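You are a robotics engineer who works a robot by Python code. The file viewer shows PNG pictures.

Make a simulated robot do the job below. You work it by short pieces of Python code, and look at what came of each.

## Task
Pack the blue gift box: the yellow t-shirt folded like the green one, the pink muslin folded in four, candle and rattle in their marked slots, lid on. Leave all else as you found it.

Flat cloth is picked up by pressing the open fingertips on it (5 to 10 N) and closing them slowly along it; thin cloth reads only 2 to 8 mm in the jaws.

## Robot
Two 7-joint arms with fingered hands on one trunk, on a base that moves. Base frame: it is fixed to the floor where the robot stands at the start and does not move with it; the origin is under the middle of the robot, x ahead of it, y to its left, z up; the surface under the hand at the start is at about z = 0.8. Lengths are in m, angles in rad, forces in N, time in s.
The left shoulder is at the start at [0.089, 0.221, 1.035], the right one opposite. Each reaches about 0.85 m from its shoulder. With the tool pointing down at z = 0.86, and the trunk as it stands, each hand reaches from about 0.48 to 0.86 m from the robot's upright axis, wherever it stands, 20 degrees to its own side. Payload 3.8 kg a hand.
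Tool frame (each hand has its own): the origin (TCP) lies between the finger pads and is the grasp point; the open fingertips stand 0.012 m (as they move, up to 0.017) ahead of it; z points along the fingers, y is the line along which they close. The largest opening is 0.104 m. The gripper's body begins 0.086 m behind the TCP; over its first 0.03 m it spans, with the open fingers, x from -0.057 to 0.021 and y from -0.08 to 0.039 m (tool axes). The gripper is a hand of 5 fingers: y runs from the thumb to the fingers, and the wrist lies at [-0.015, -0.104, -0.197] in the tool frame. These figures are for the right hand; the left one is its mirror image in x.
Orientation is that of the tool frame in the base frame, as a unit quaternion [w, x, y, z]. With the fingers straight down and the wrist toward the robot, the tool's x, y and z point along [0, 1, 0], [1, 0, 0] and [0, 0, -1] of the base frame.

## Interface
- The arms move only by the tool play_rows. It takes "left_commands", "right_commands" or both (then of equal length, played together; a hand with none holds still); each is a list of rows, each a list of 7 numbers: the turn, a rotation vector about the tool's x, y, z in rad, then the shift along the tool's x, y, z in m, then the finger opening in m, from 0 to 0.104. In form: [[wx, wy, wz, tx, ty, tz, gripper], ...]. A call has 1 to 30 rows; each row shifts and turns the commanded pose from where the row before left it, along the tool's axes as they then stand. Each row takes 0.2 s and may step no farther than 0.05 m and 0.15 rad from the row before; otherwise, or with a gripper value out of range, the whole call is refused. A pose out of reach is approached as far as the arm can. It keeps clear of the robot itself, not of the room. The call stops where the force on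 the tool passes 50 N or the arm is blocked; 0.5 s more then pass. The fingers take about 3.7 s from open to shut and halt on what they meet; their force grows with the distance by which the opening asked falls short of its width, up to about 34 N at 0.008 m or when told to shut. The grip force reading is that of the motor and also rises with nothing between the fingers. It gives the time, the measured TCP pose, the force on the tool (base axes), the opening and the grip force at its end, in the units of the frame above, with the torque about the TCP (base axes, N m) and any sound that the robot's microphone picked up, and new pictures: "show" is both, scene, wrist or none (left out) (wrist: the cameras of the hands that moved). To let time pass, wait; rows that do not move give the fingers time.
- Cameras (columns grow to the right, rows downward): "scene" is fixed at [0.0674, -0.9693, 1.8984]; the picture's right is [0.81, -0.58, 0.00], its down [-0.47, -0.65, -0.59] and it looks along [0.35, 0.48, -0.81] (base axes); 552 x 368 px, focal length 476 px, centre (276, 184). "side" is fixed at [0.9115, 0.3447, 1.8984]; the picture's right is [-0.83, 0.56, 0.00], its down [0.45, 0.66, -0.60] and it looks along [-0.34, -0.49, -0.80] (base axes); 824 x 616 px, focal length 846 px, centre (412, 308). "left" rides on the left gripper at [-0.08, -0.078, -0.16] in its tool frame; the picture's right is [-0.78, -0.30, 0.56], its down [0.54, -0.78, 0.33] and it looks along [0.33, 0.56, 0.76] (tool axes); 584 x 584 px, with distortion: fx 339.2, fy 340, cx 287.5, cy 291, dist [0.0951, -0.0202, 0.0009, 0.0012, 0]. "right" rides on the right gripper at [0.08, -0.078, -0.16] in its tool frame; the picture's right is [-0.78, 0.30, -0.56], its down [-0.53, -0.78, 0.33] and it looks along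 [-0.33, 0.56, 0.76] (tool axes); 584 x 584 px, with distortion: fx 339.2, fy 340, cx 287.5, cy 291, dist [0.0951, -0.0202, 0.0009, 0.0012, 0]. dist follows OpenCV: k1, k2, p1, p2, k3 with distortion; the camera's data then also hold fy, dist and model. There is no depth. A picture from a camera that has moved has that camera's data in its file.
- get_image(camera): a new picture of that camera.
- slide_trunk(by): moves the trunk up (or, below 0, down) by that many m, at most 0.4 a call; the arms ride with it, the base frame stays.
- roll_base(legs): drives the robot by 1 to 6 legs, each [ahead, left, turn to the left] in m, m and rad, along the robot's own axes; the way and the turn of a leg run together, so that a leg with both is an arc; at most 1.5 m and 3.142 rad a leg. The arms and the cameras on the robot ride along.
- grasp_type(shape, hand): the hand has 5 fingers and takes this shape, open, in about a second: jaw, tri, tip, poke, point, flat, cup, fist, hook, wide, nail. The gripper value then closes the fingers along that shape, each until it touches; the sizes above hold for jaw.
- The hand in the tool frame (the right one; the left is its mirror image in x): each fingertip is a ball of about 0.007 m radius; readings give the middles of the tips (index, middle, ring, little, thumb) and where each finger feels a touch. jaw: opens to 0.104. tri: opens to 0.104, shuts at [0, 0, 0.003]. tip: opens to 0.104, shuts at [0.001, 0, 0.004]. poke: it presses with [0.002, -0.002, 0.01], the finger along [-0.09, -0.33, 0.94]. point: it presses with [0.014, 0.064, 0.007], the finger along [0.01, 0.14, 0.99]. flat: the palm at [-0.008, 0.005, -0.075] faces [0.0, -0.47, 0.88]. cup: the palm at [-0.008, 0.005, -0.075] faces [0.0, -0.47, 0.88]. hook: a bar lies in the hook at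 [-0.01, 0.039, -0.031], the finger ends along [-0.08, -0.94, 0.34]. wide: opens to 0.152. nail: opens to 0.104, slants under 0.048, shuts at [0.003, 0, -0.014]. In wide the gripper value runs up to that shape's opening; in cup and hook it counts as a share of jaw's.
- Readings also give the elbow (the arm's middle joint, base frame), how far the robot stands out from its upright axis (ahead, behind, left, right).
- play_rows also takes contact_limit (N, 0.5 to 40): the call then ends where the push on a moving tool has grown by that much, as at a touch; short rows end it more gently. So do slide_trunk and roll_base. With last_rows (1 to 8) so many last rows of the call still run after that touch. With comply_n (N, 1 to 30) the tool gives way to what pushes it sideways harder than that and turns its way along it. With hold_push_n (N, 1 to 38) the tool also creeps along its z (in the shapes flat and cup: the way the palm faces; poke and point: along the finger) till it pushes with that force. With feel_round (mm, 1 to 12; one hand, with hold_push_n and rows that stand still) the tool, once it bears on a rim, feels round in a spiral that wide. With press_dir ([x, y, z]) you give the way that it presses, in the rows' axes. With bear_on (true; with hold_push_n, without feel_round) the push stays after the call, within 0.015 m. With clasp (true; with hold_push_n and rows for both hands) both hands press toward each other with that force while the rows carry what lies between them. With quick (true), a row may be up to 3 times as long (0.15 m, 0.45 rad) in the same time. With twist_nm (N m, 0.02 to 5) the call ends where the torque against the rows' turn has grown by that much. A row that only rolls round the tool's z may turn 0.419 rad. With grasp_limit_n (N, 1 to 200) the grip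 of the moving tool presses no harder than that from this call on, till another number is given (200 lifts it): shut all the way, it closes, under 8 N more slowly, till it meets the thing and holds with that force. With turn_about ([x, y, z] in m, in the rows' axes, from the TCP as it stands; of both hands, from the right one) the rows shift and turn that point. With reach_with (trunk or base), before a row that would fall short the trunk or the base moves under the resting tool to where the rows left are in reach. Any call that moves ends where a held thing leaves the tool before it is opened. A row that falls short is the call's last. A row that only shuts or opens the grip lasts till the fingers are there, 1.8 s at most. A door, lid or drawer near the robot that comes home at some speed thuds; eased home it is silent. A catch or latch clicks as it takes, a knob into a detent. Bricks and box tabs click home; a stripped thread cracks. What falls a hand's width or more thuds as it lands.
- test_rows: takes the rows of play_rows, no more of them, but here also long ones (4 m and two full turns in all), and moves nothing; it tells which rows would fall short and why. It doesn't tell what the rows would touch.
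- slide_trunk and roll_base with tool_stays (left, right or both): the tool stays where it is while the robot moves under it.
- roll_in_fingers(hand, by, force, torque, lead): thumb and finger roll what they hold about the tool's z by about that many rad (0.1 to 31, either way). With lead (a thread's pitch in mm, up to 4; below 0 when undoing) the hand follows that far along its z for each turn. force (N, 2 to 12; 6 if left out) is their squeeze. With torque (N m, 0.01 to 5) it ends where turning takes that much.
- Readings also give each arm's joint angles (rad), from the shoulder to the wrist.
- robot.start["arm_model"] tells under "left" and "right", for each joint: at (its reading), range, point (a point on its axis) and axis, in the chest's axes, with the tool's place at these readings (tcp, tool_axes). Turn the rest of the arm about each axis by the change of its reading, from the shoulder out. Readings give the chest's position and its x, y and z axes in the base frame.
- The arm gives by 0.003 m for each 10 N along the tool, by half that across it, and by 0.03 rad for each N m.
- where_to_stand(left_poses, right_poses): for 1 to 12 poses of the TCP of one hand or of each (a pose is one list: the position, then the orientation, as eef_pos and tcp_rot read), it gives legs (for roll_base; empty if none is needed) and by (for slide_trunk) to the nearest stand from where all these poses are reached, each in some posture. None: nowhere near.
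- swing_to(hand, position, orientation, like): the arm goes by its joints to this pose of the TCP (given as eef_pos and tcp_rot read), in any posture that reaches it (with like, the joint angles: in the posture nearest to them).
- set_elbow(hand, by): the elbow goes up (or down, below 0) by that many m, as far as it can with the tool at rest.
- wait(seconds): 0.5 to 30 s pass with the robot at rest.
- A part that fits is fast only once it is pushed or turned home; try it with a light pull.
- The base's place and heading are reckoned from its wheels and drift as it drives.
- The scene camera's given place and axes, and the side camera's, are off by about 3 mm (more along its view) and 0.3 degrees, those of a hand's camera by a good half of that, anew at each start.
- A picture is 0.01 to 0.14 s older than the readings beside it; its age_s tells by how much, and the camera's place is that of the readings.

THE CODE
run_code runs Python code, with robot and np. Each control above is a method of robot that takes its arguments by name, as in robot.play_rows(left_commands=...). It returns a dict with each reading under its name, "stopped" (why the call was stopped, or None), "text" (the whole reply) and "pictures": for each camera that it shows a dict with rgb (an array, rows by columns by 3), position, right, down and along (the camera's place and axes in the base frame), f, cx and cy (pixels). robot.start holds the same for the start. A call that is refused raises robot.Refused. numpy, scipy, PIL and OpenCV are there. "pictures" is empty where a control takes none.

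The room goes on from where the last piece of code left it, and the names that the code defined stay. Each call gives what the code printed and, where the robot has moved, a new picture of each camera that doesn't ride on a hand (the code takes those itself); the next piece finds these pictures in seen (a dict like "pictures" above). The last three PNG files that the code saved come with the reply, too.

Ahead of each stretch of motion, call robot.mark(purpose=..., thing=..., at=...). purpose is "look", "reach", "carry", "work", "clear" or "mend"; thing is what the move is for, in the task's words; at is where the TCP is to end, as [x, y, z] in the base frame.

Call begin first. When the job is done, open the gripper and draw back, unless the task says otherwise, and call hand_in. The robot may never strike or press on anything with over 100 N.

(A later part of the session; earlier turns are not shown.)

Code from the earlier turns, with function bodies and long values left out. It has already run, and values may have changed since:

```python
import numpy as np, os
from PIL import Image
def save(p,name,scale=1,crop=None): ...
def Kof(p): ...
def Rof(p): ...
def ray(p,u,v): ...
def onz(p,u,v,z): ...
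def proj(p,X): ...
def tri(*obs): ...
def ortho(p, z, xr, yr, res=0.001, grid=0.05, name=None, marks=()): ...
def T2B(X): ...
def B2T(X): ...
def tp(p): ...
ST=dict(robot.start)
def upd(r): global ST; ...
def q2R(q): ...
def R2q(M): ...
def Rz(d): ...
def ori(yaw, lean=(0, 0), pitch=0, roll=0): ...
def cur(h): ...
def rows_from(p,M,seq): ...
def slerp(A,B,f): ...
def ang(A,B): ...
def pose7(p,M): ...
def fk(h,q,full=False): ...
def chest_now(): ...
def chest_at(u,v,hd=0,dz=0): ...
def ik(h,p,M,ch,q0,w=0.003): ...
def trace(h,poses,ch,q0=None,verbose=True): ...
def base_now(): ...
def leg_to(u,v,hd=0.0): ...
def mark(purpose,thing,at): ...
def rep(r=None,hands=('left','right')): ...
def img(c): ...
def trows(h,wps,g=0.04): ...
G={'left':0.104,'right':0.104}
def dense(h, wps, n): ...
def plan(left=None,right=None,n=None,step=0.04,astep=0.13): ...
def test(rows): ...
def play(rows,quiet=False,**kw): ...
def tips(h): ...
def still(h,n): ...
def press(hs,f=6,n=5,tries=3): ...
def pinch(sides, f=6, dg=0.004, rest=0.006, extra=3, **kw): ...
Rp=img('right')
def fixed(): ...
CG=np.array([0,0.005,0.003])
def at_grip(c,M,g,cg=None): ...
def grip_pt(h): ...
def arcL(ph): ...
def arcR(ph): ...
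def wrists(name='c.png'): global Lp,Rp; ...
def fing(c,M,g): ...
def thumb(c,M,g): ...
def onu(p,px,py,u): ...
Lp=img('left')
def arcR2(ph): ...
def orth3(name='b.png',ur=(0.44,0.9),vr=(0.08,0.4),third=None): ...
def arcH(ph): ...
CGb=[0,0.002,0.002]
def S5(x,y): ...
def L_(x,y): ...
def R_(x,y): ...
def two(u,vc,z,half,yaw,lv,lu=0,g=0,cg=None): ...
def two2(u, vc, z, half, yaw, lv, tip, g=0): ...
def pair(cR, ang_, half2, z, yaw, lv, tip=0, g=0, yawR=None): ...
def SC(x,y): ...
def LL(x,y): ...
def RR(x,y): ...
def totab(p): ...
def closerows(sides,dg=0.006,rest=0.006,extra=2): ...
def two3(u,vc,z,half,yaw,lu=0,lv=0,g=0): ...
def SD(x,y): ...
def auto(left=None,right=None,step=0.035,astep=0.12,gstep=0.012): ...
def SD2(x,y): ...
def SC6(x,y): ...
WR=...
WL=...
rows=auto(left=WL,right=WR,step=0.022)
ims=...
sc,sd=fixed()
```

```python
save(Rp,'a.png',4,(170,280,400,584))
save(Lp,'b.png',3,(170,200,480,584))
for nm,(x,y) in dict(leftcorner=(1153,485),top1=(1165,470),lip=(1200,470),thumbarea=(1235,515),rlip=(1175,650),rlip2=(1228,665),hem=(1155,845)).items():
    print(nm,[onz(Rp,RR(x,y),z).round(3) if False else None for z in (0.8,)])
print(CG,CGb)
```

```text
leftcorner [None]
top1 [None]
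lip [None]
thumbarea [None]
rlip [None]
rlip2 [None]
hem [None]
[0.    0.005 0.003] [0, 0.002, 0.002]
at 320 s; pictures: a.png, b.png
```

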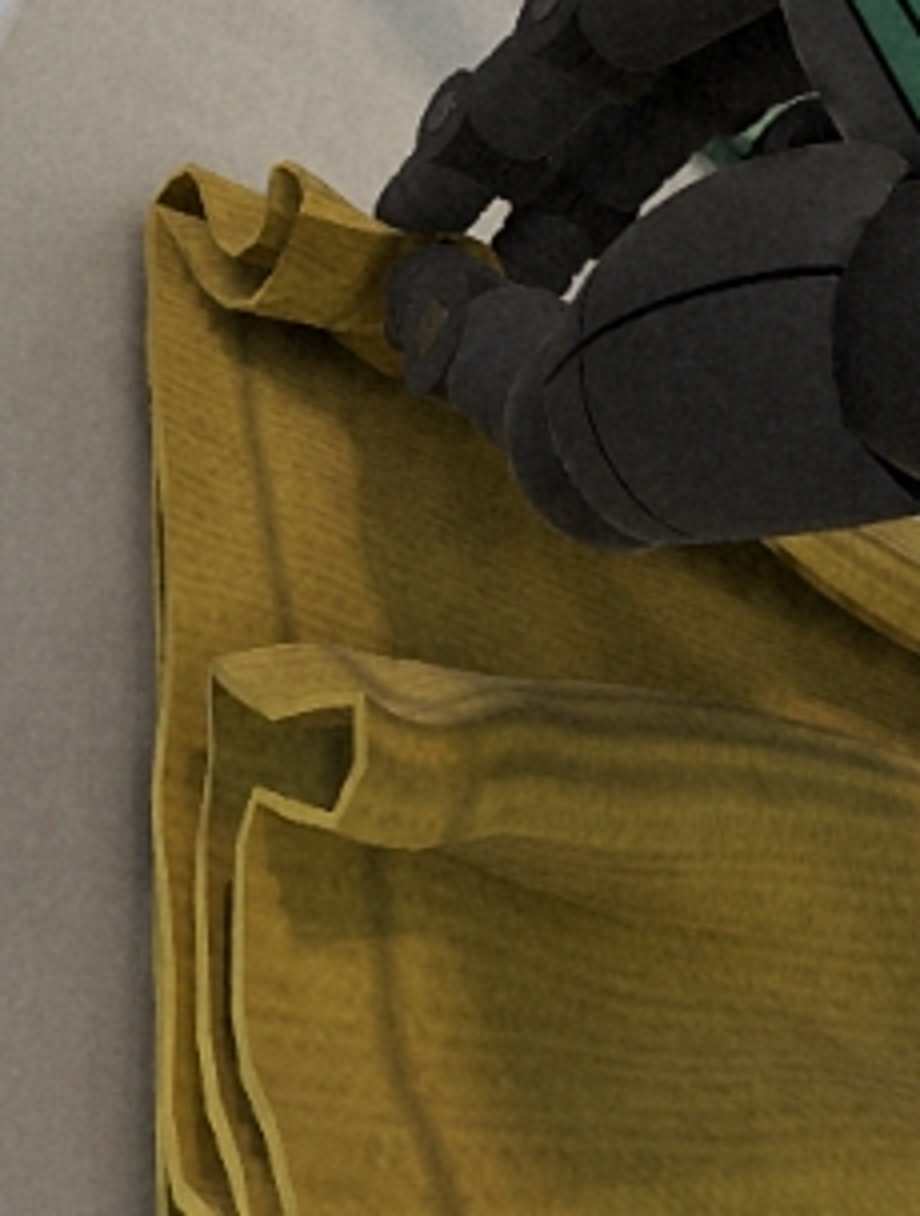

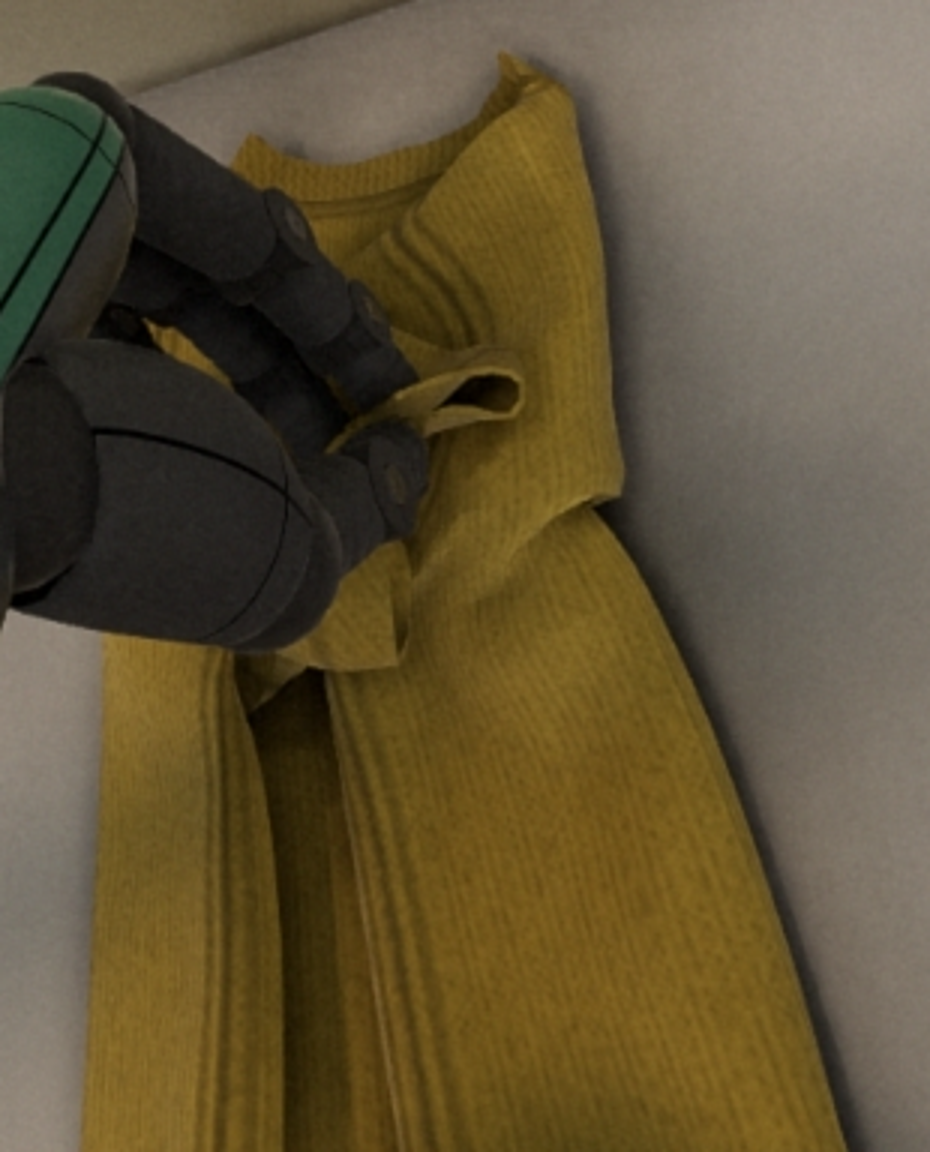

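```python
pl,Ml=cur('left'); pr,Mr=cur('right')
mark('work','yellow t-shirt (left side fold)',[0.547,0.231,0.824])
rows=auto(left=[(pl+[0,-0.003,-0.007],Ml,0),(pl+[0,-0.005,-0.014],Ml,0)],right=[(pr+[0,-0.007,0.001],Mr,0),(pr+[0,-0.013,0.0],Mr,0)],step=0.005)
play(rows)
wrists(); save(Rp,'a.png',4,(170,280,400,584))
```

```text
left p [0.7423 0.2033 0.8347] z [ 0.05 -0.08 -1.  ] y [0.94 0.35 0.02] F [-0.2  0.  -0.5] open 0.0075 gf 14.1 q [ 1.64  0.26 -1.31  1.45  0.68 -1.59  1.47] elb [0.47 0.48 0.98]
right p [0.547  0.2298 0.8241] z [ 0.    0.61 -0.79] y [0.03 0.79 0.61] F [0.4 1.  0.4] open 0.0032 gf 15.7 q [ 0.83  0.73 -0.71  1.95  1.91 -0.92 -0.97] elb [ 0.32 -0.19  0.85]
  > t: 321.2
  > left joints allow a turn about the tool's z of: [2.269, -1.222]
  > right joints allow a turn about the tool's z of: [0.524, -1.396]
at 321 s; pictures: scene, side, c.png, a.png
```

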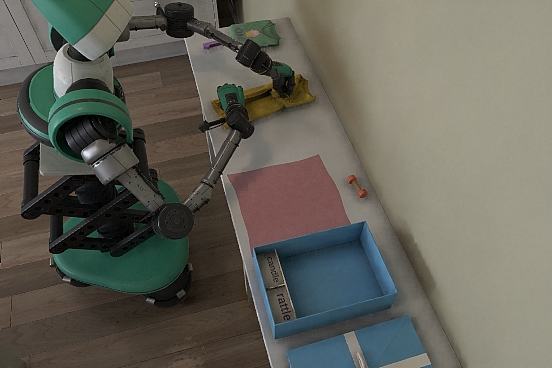

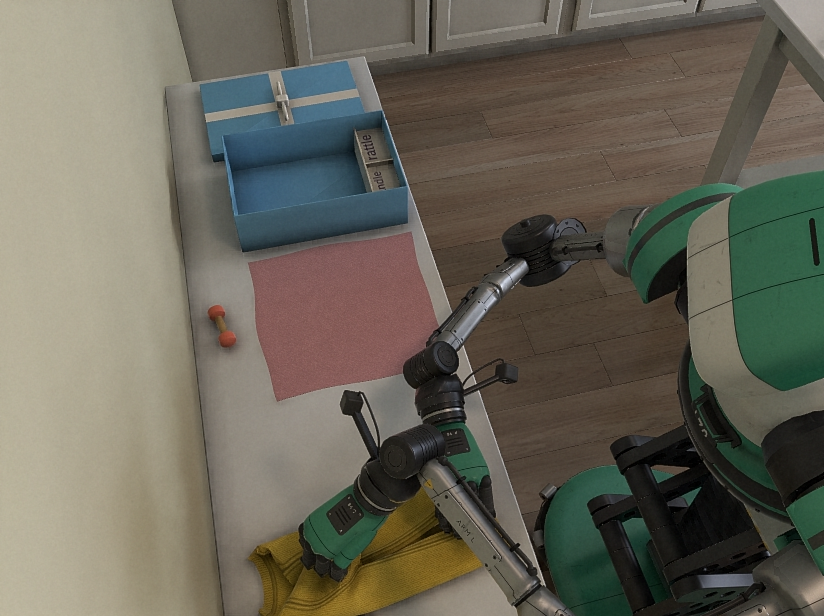

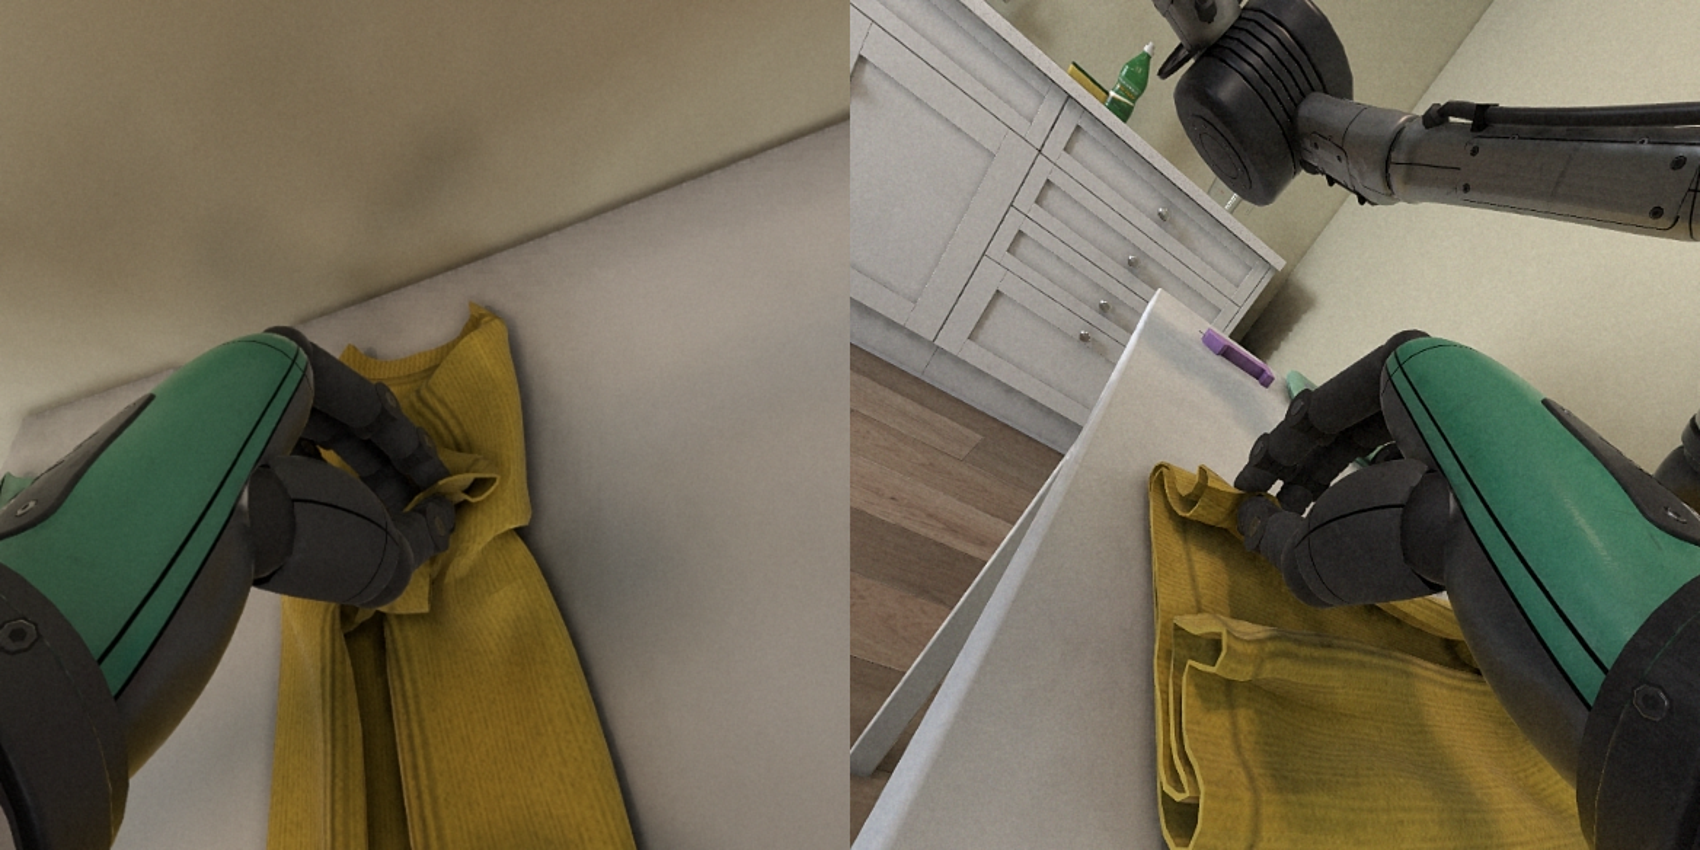

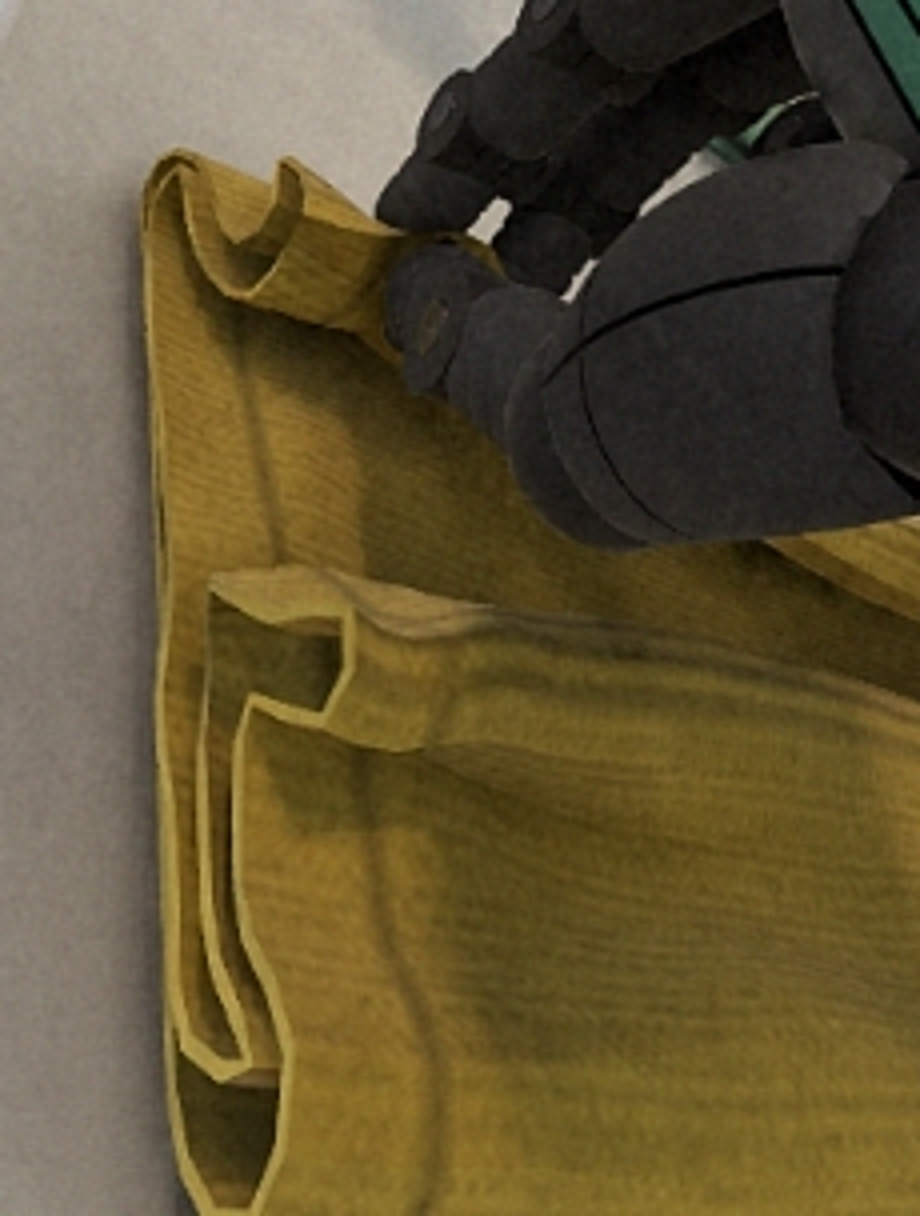

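```python
def RA(x,y): return (Rp,170+x/4,280+y/4)
for nm,(x,y),z in (('leftfold',(172,152),0.808),('lefthem',(143,200),0.80),('rightfold',(225,1216),0.808),('righthem',(172,1130),0.80),('rlip',(212,577),0.806),('llip',(245,298),0.812)):
    print(nm,onz(*RA(x,y),z).round(4))
sc,sd=fixed()
ortho(sc,0.808,(0.46,0.90),(0.05,0.70),0.0007,name='a.png')
ortho(sd,0.808,(0.46,0.90),(0.05,0.40),0.0005,name='b.png');
```

```text
leftfold [0.5106 0.2584 0.808 ]
lefthem [0.5108 0.2557 0.8   ]
rightfold [0.5261 0.1286 0.808 ]
righthem [0.5263 0.1375 0.8   ]
rlip [0.5231 0.1833 0.806 ]
llip [0.522  0.2247 0.812 ]
at 321 s; pictures: a.png, b.png
```

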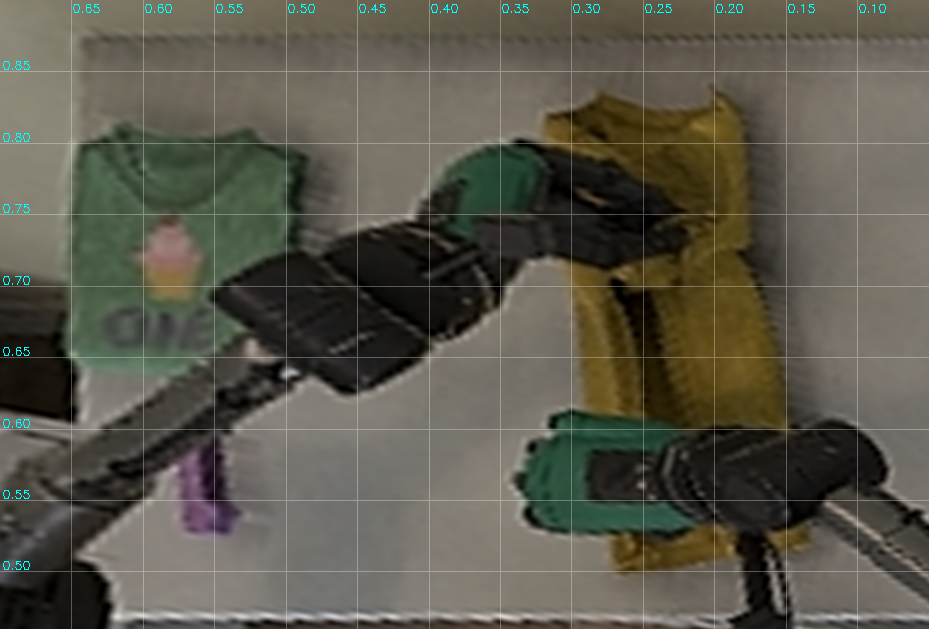

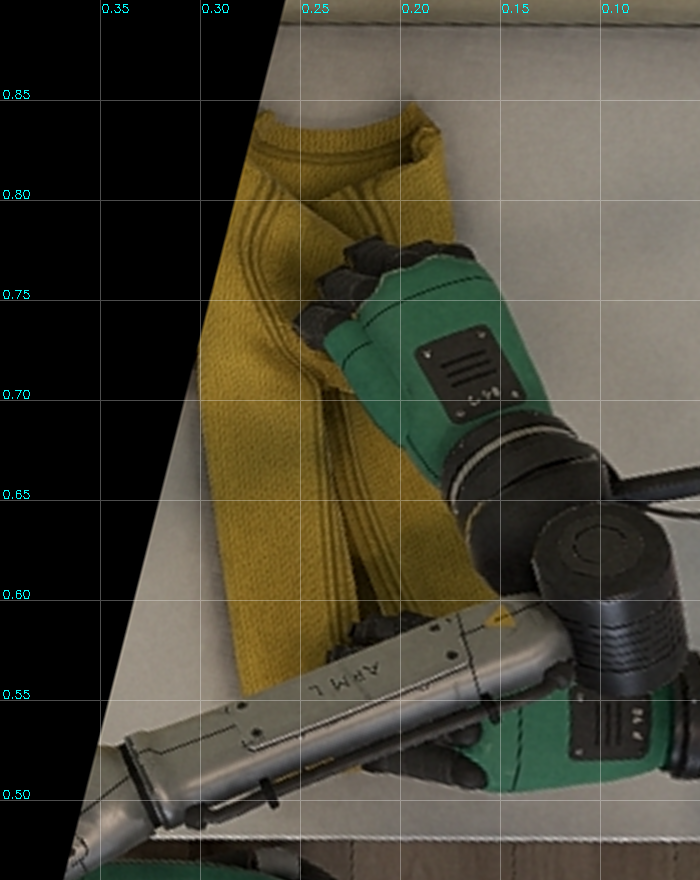

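```python
pl,Ml=cur('left'); pr,Mr=cur('right')
th=tips('right')[4]
mark('clear','yellow t-shirt',[0.53,0.16,0.90])
t1=th+[0,0.008,-0.002]
rows=auto(left=[(pl,Ml,0.0),(pl,Ml,0.032),(pl+[0,-0.006,0.012],Ml,0.036),(pl+[-0.005,-0.008,0.04],Ml,0.04)],
          right=[(pr+[0,0.008,-0.002],Mr,0.0),thumb(t1,Mr,0.032),thumb(t1+[0,-0.012,0.010],Mr,0.036),thumb(t1+[0,-0.018,0.04],Mr,0.04)],step=0.014,gstep=0.007)
print(len(rows['left_commands']),test(rows))
play(rows)
wrists(); save(Rp,'a.png',4,(170,280,400,584))
```

```text
rows 9 | every row is in reach
9 True
left p [0.737  0.1949 0.8745] z [ 0.05 -0.08 -1.  ] y [0.94 0.35 0.02] F [-0.2 -0.2 -0.7] open 0.0389 gf 0.0 q [ 1.7   0.24 -1.28  1.45  0.73 -1.66  1.46] elb [0.48 0.48 1.  ]
right p [0.5463 0.239  0.8802] z [ 0.    0.61 -0.79] y [0.04 0.79 0.61] F [0.3 0.7 0.6] open 0.0383 gf 0.1 q [ 0.95  0.72 -0.7   2.    1.88 -0.93 -0.79] elb [ 0.34 -0.19  0.87]
  > t: 323.4
  > left joints allow a turn about the tool's z of: [2.269, -1.222]
  > right joints allow a turn about the tool's z of: [3.142, -1.222]
at 323 s; pictures: scene, side, c.png, a.png
```

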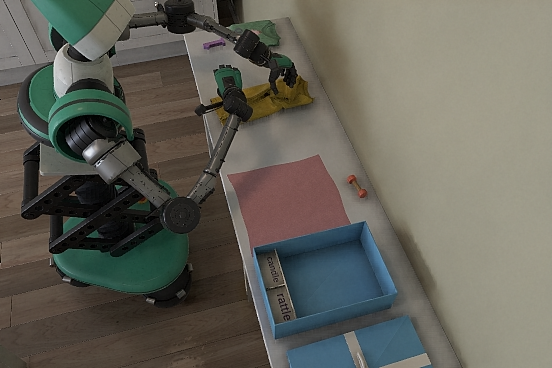

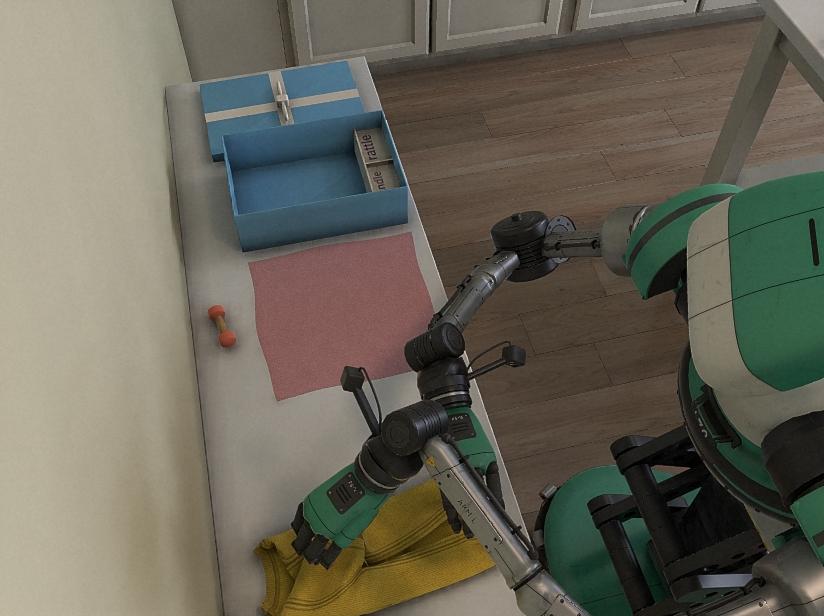

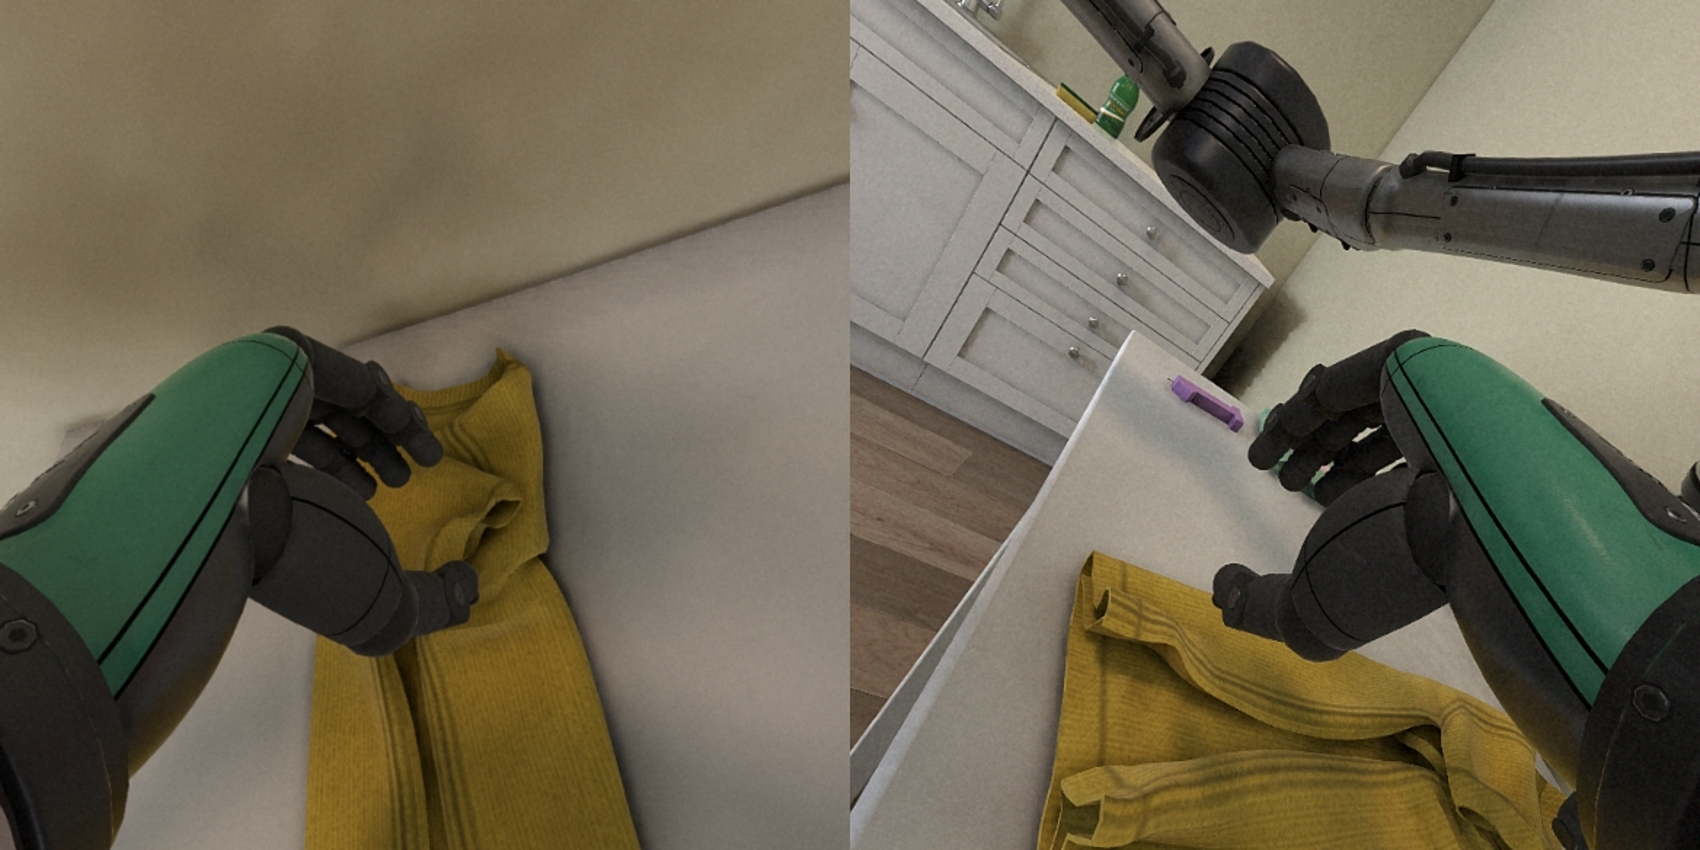

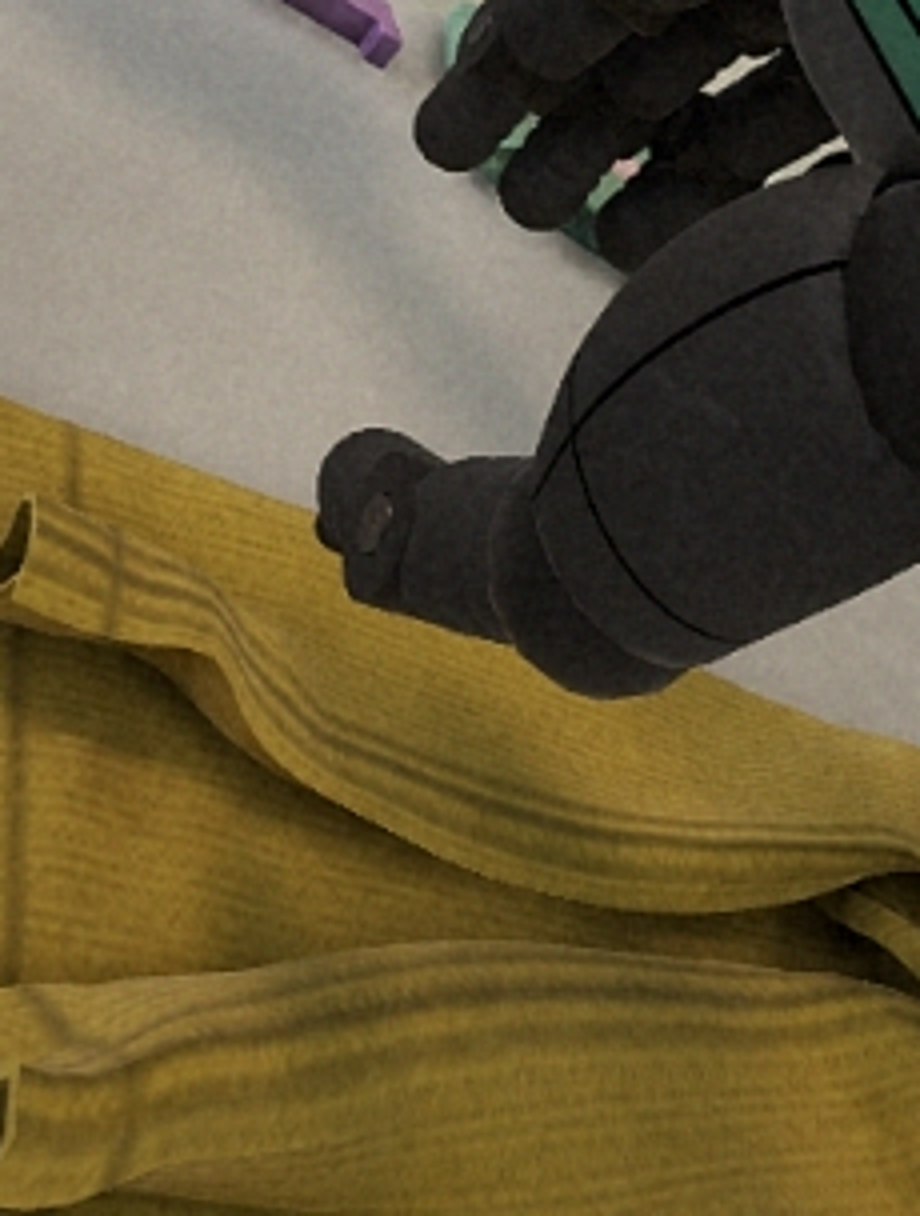

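```python
def shirtf(H,a):
    ax=np.array([np.cos(np.radians(a)),np.sin(np.radians(a)),0]); lat=np.array([-ax[1],ax[0],0])
    return lambda s,t,z: np.array([H[0],H[1],0])+s*ax+t*lat+[0,0,z]
a=8.0; SF=shirtf((0.519,0.202),a)
ML=ori(a-35,pitch=6); MR=ori(a+35,pitch=6)
wl=fing(SF(0.028,0.048,0.865),ML,0.038); wr=fing(SF(0.028,-0.048,0.86),MR,0.038)
print(wl[0],wr[0])
pl,Ml=cur('left'); pr,Mr=cur('right')
rows=auto(left=[(np.array([0.68,0.25,0.895]),ori(5,pitch=3),0.038),(np.array([0.58,0.275,0.885]),ori(-18,pitch=5),0.038),wl],
          right=[(np.array([0.535,0.17,0.885]),ori(65,lean=(0,-16),pitch=3),0.038),(wr[0]+[0,0,0.01],MR,0.038),wr])
print(len(rows['left_commands']),test(rows))
```

```text
[0.5166 0.2654 0.8663] [0.5342 0.1404 0.8613]
rows 10 | every row is in reach
10 True
at 323 s; pictures: scene, side
```

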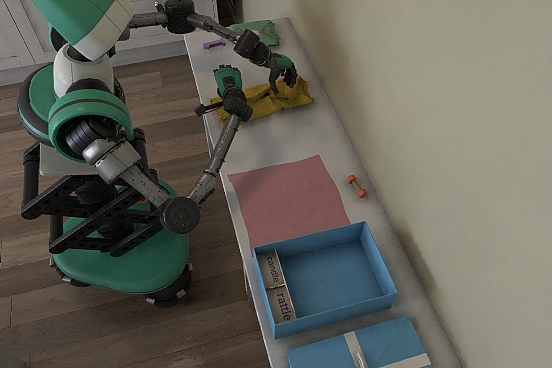

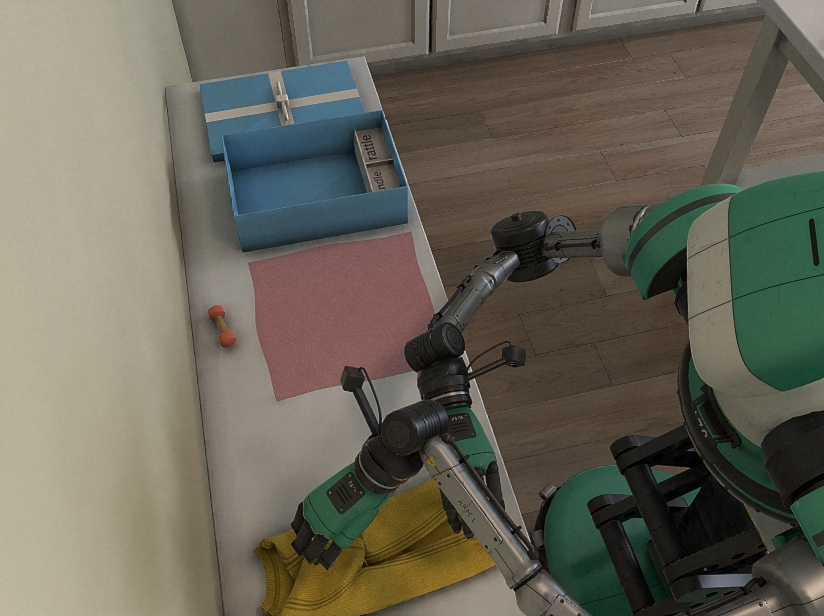

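```python
mark('reach','yellow t-shirt hem corners',[0.525,0.20,0.86])
play(rows)
wrists()
sc,sd=fixed()
ortho(sc,0.808,(0.46,0.90),(0.05,0.40),0.0005,name='a.png')
ortho(sd,0.808,(0.46,0.90),(0.05,0.40),0.0005,name='b.png');
```

```text
left p [0.5181 0.2658 0.8657] z [ 0.09 -0.05 -1.  ] y [ 0.89 -0.45  0.1 ] F [-0.2 -0.2 -0.3] open 0.0383 gf 0.1 q [ 1.52  0.95 -1.2   2.51  0.9  -1.4   1.05] elb [0.38 0.66 0.98]
right p [0.5337 0.141  0.8615] z [ 0.07  0.07 -0.99] y [0.73 0.68 0.1 ] F [-0.1  0.4  0.5] open 0.0374 gf 0.0 q [ 1.2   1.01 -0.86  2.41  1.09 -1.23  0.5 ] elb [ 0.33 -0.24  0.94]
  > t: 326.1
  > left joints allow a turn about the tool's z of: [4.014, 0.0]
  > right joints allow a turn about the tool's z of: [2.967, -3.665]
at 326 s; pictures: scene, side, c.png, a.png, b.png
```

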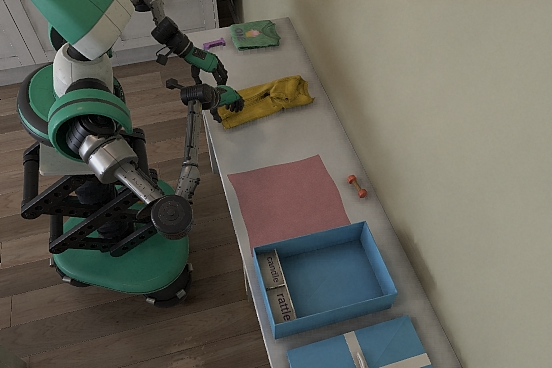

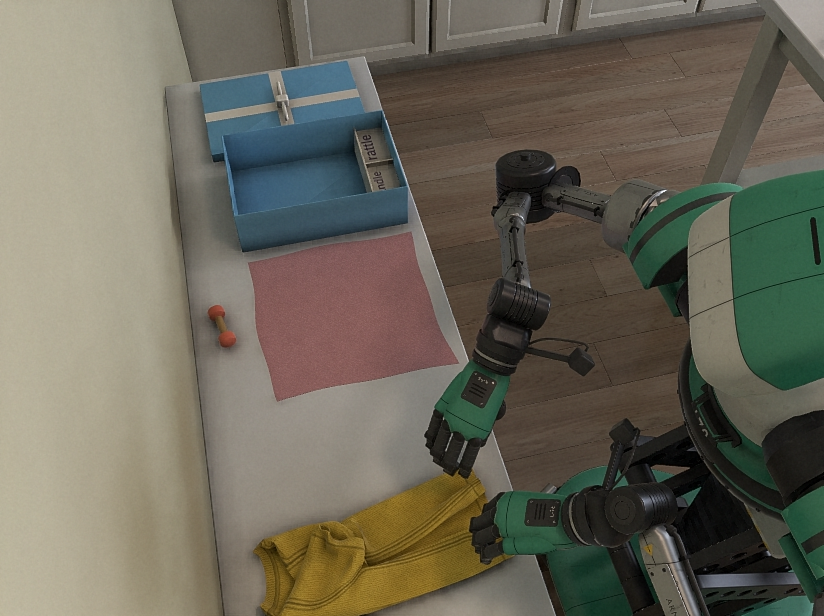

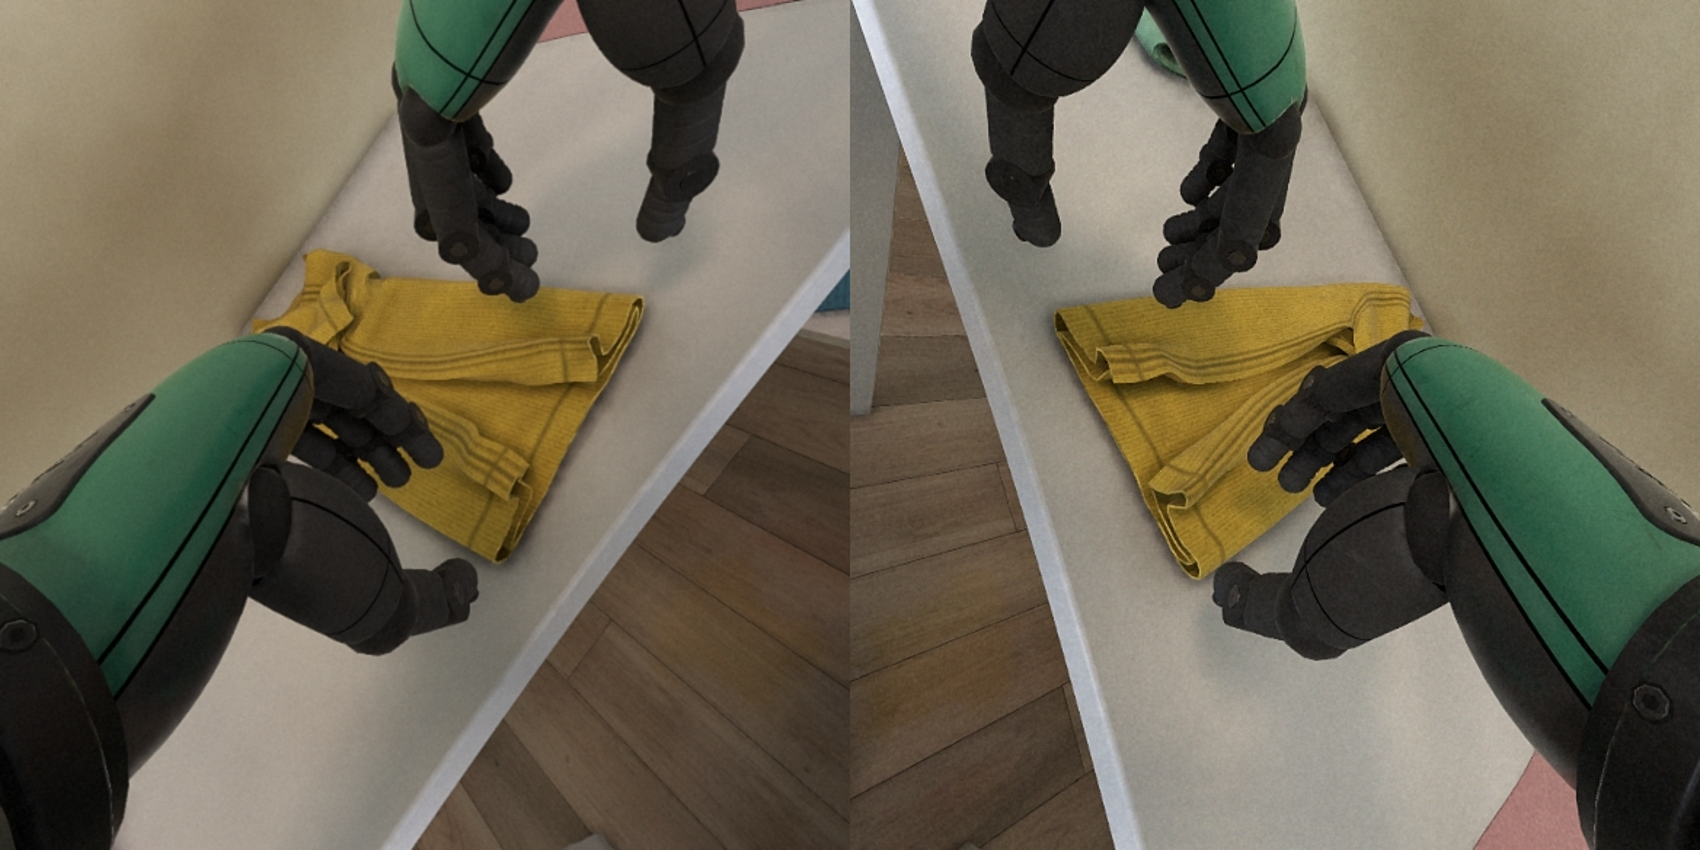

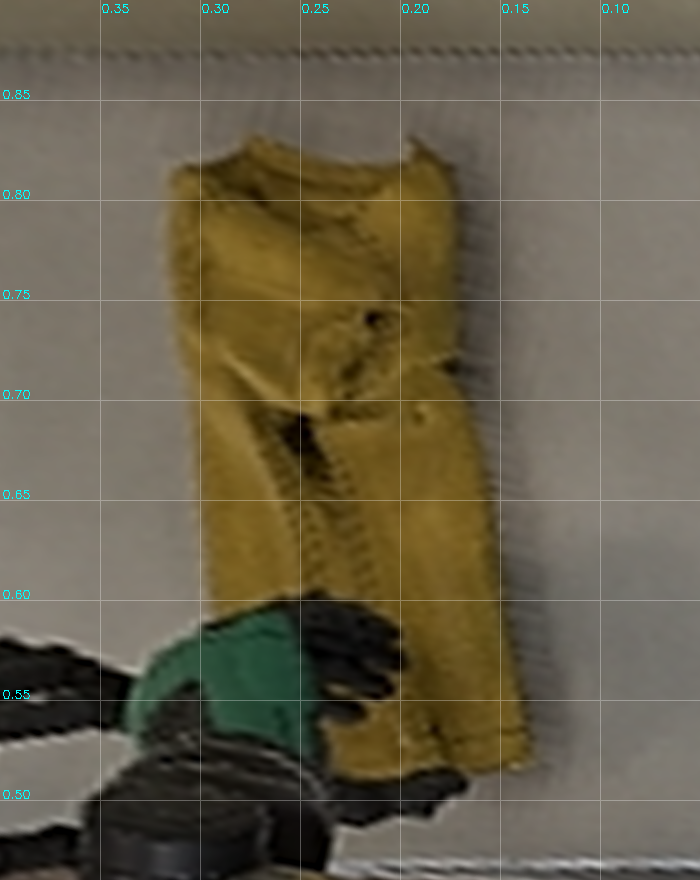

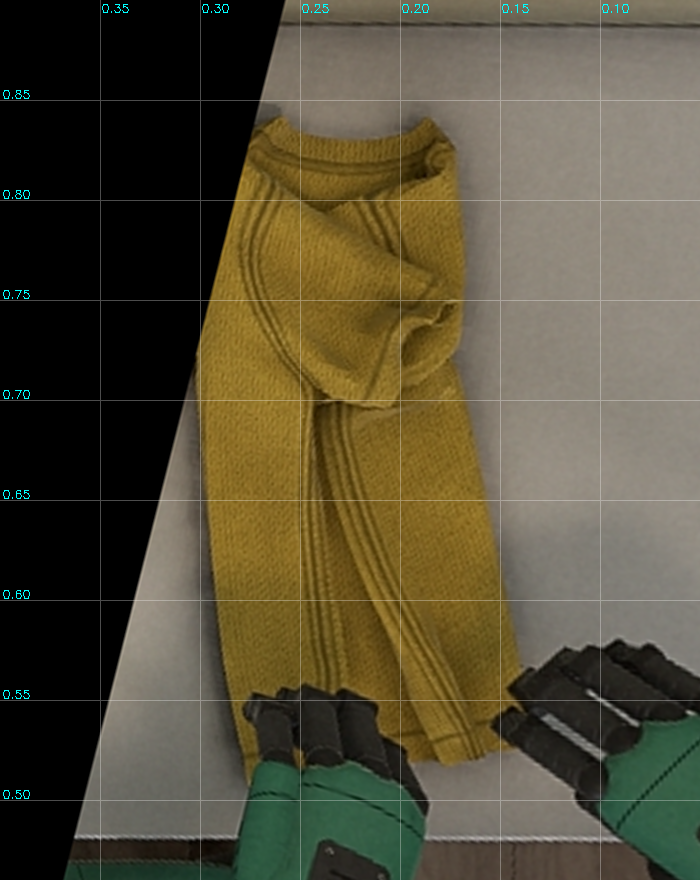

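```python
print('Lc',tri(LL(501,561),RR(1057,313)))
print('Rc',tri(LL(642,298),RR(1197,577)))
print('Lc own',onz(*LL(501,561),0.808).round(4),'Rc own',onz(*RR(1197,577),0.803).round(4))
print('Llip',tri(LL(530,463),RR(1113,382)),'Rlip',tri(LL(596,381),RR(1151,486)))
mk=[tips('left')[i] for i in (0,1,2,4)]+[tips('right')[i] for i in (0,1,2,4)]
a1=ortho(Lp,0.808,(0.47,0.62),(0.10,0.32),0.0003,grid=0.02,marks=mk)
a2=ortho(Rp,0.803,(0.47,0.62),(0.10,0.32),0.0003,grid=0.02,marks=mk)
save(np.hstack([a1,a2]),'a.png')
```

```text
Lc (array([0.5149, 0.2693, 0.8059]), [0.0001, 0.0001])
Rc (array([0.5319, 0.1293, 0.8092]), [0.002, 0.002])
Lc own [0.5139 0.2691 0.808 ] Rc own [0.5333 0.129  0.803 ]
Llip (array([0.5226, 0.2246, 0.8189]), [0.0015, 0.0015]) Rlip (array([0.5259, 0.1748, 0.8097]), [0.0013, 0.0013])
at 326 s; pictures: a.png
```

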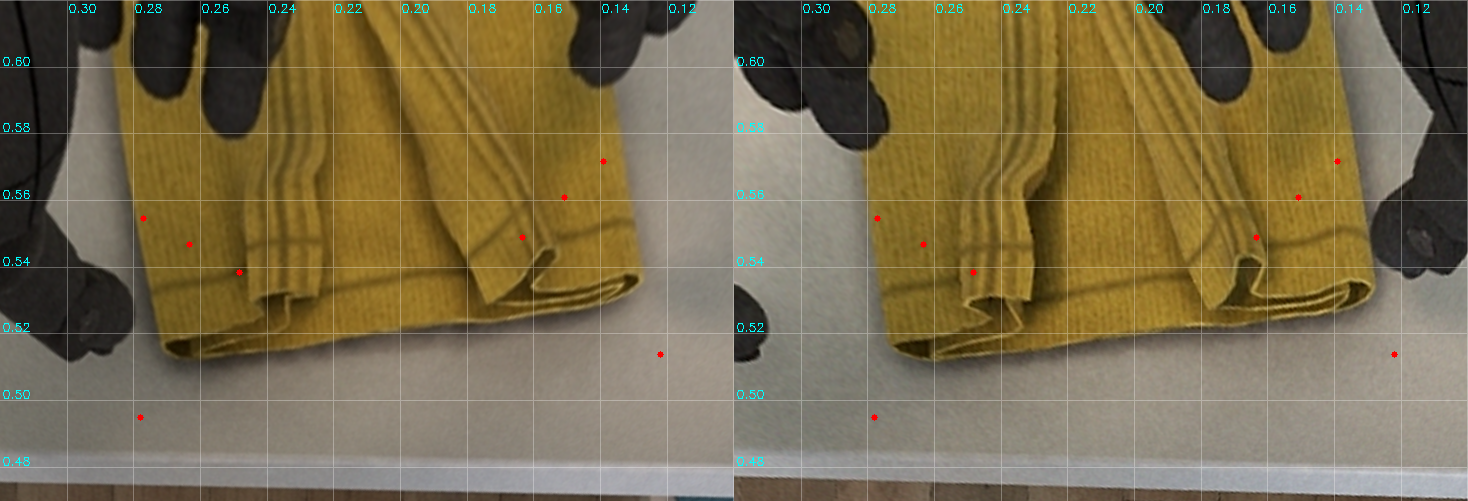

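```python
pl,Ml=cur('left'); pr,Mr=cur('right')
mark('reach','yellow t-shirt hem corners',[0.525,0.20,0.817])
rows=auto(left=[(np.array([pl[0]+0.002,pl[1]-0.001,0.823]),ML,0.038)],right=[(np.array([pr[0]+0.001,pr[1],0.817]),MR,0.038)],step=0.016)
play(rows,quiet=True)
press(['left','right'],6,4)
for h in ('left','right'): print(np.round(tips(h),4), ST.get(h+'_touch'))
wrists()
```

```text
left p [0.5196 0.2646 0.8167] z [ 0.09 -0.05 -0.99] y [ 0.88 -0.45  0.11] F [-0.8  0.7  5.3] open 0.0389 gf 0.0 q [ 1.41  0.96 -1.29  2.5   0.7  -1.33  1.06] elb [0.37 0.66 0.96]
right p [0.5343 0.1408 0.8117] z [ 0.08  0.07 -0.99] y [0.73 0.68 0.1 ] F [-0.5 -0.7  7.6] open 0.038 gf 0.0 q [ 1.08  1.02 -0.93  2.4   0.95 -1.13  0.48] elb [ 0.31 -0.24  0.93]
[[0.5398 0.2472 0.8152]
 [0.5483 0.2619 0.816 ]
 [0.5562 0.2759 0.82  ]
 [0.5637 0.29   0.8322]
 [0.4966 0.2766 0.8105]] [None, None, None, None, [-0.003, -0.0298, 0.0126]]
[[0.5495 0.1632 0.8097]
 [0.5614 0.1505 0.8106]
 [0.5722 0.1387 0.8144]
 [0.5832 0.1293 0.8265]
 [0.5144 0.1217 0.806 ]] [None, None, None, None, [0.0032, -0.0295, 0.0124]]
at 329 s; pictures: scene, side, c.png
```

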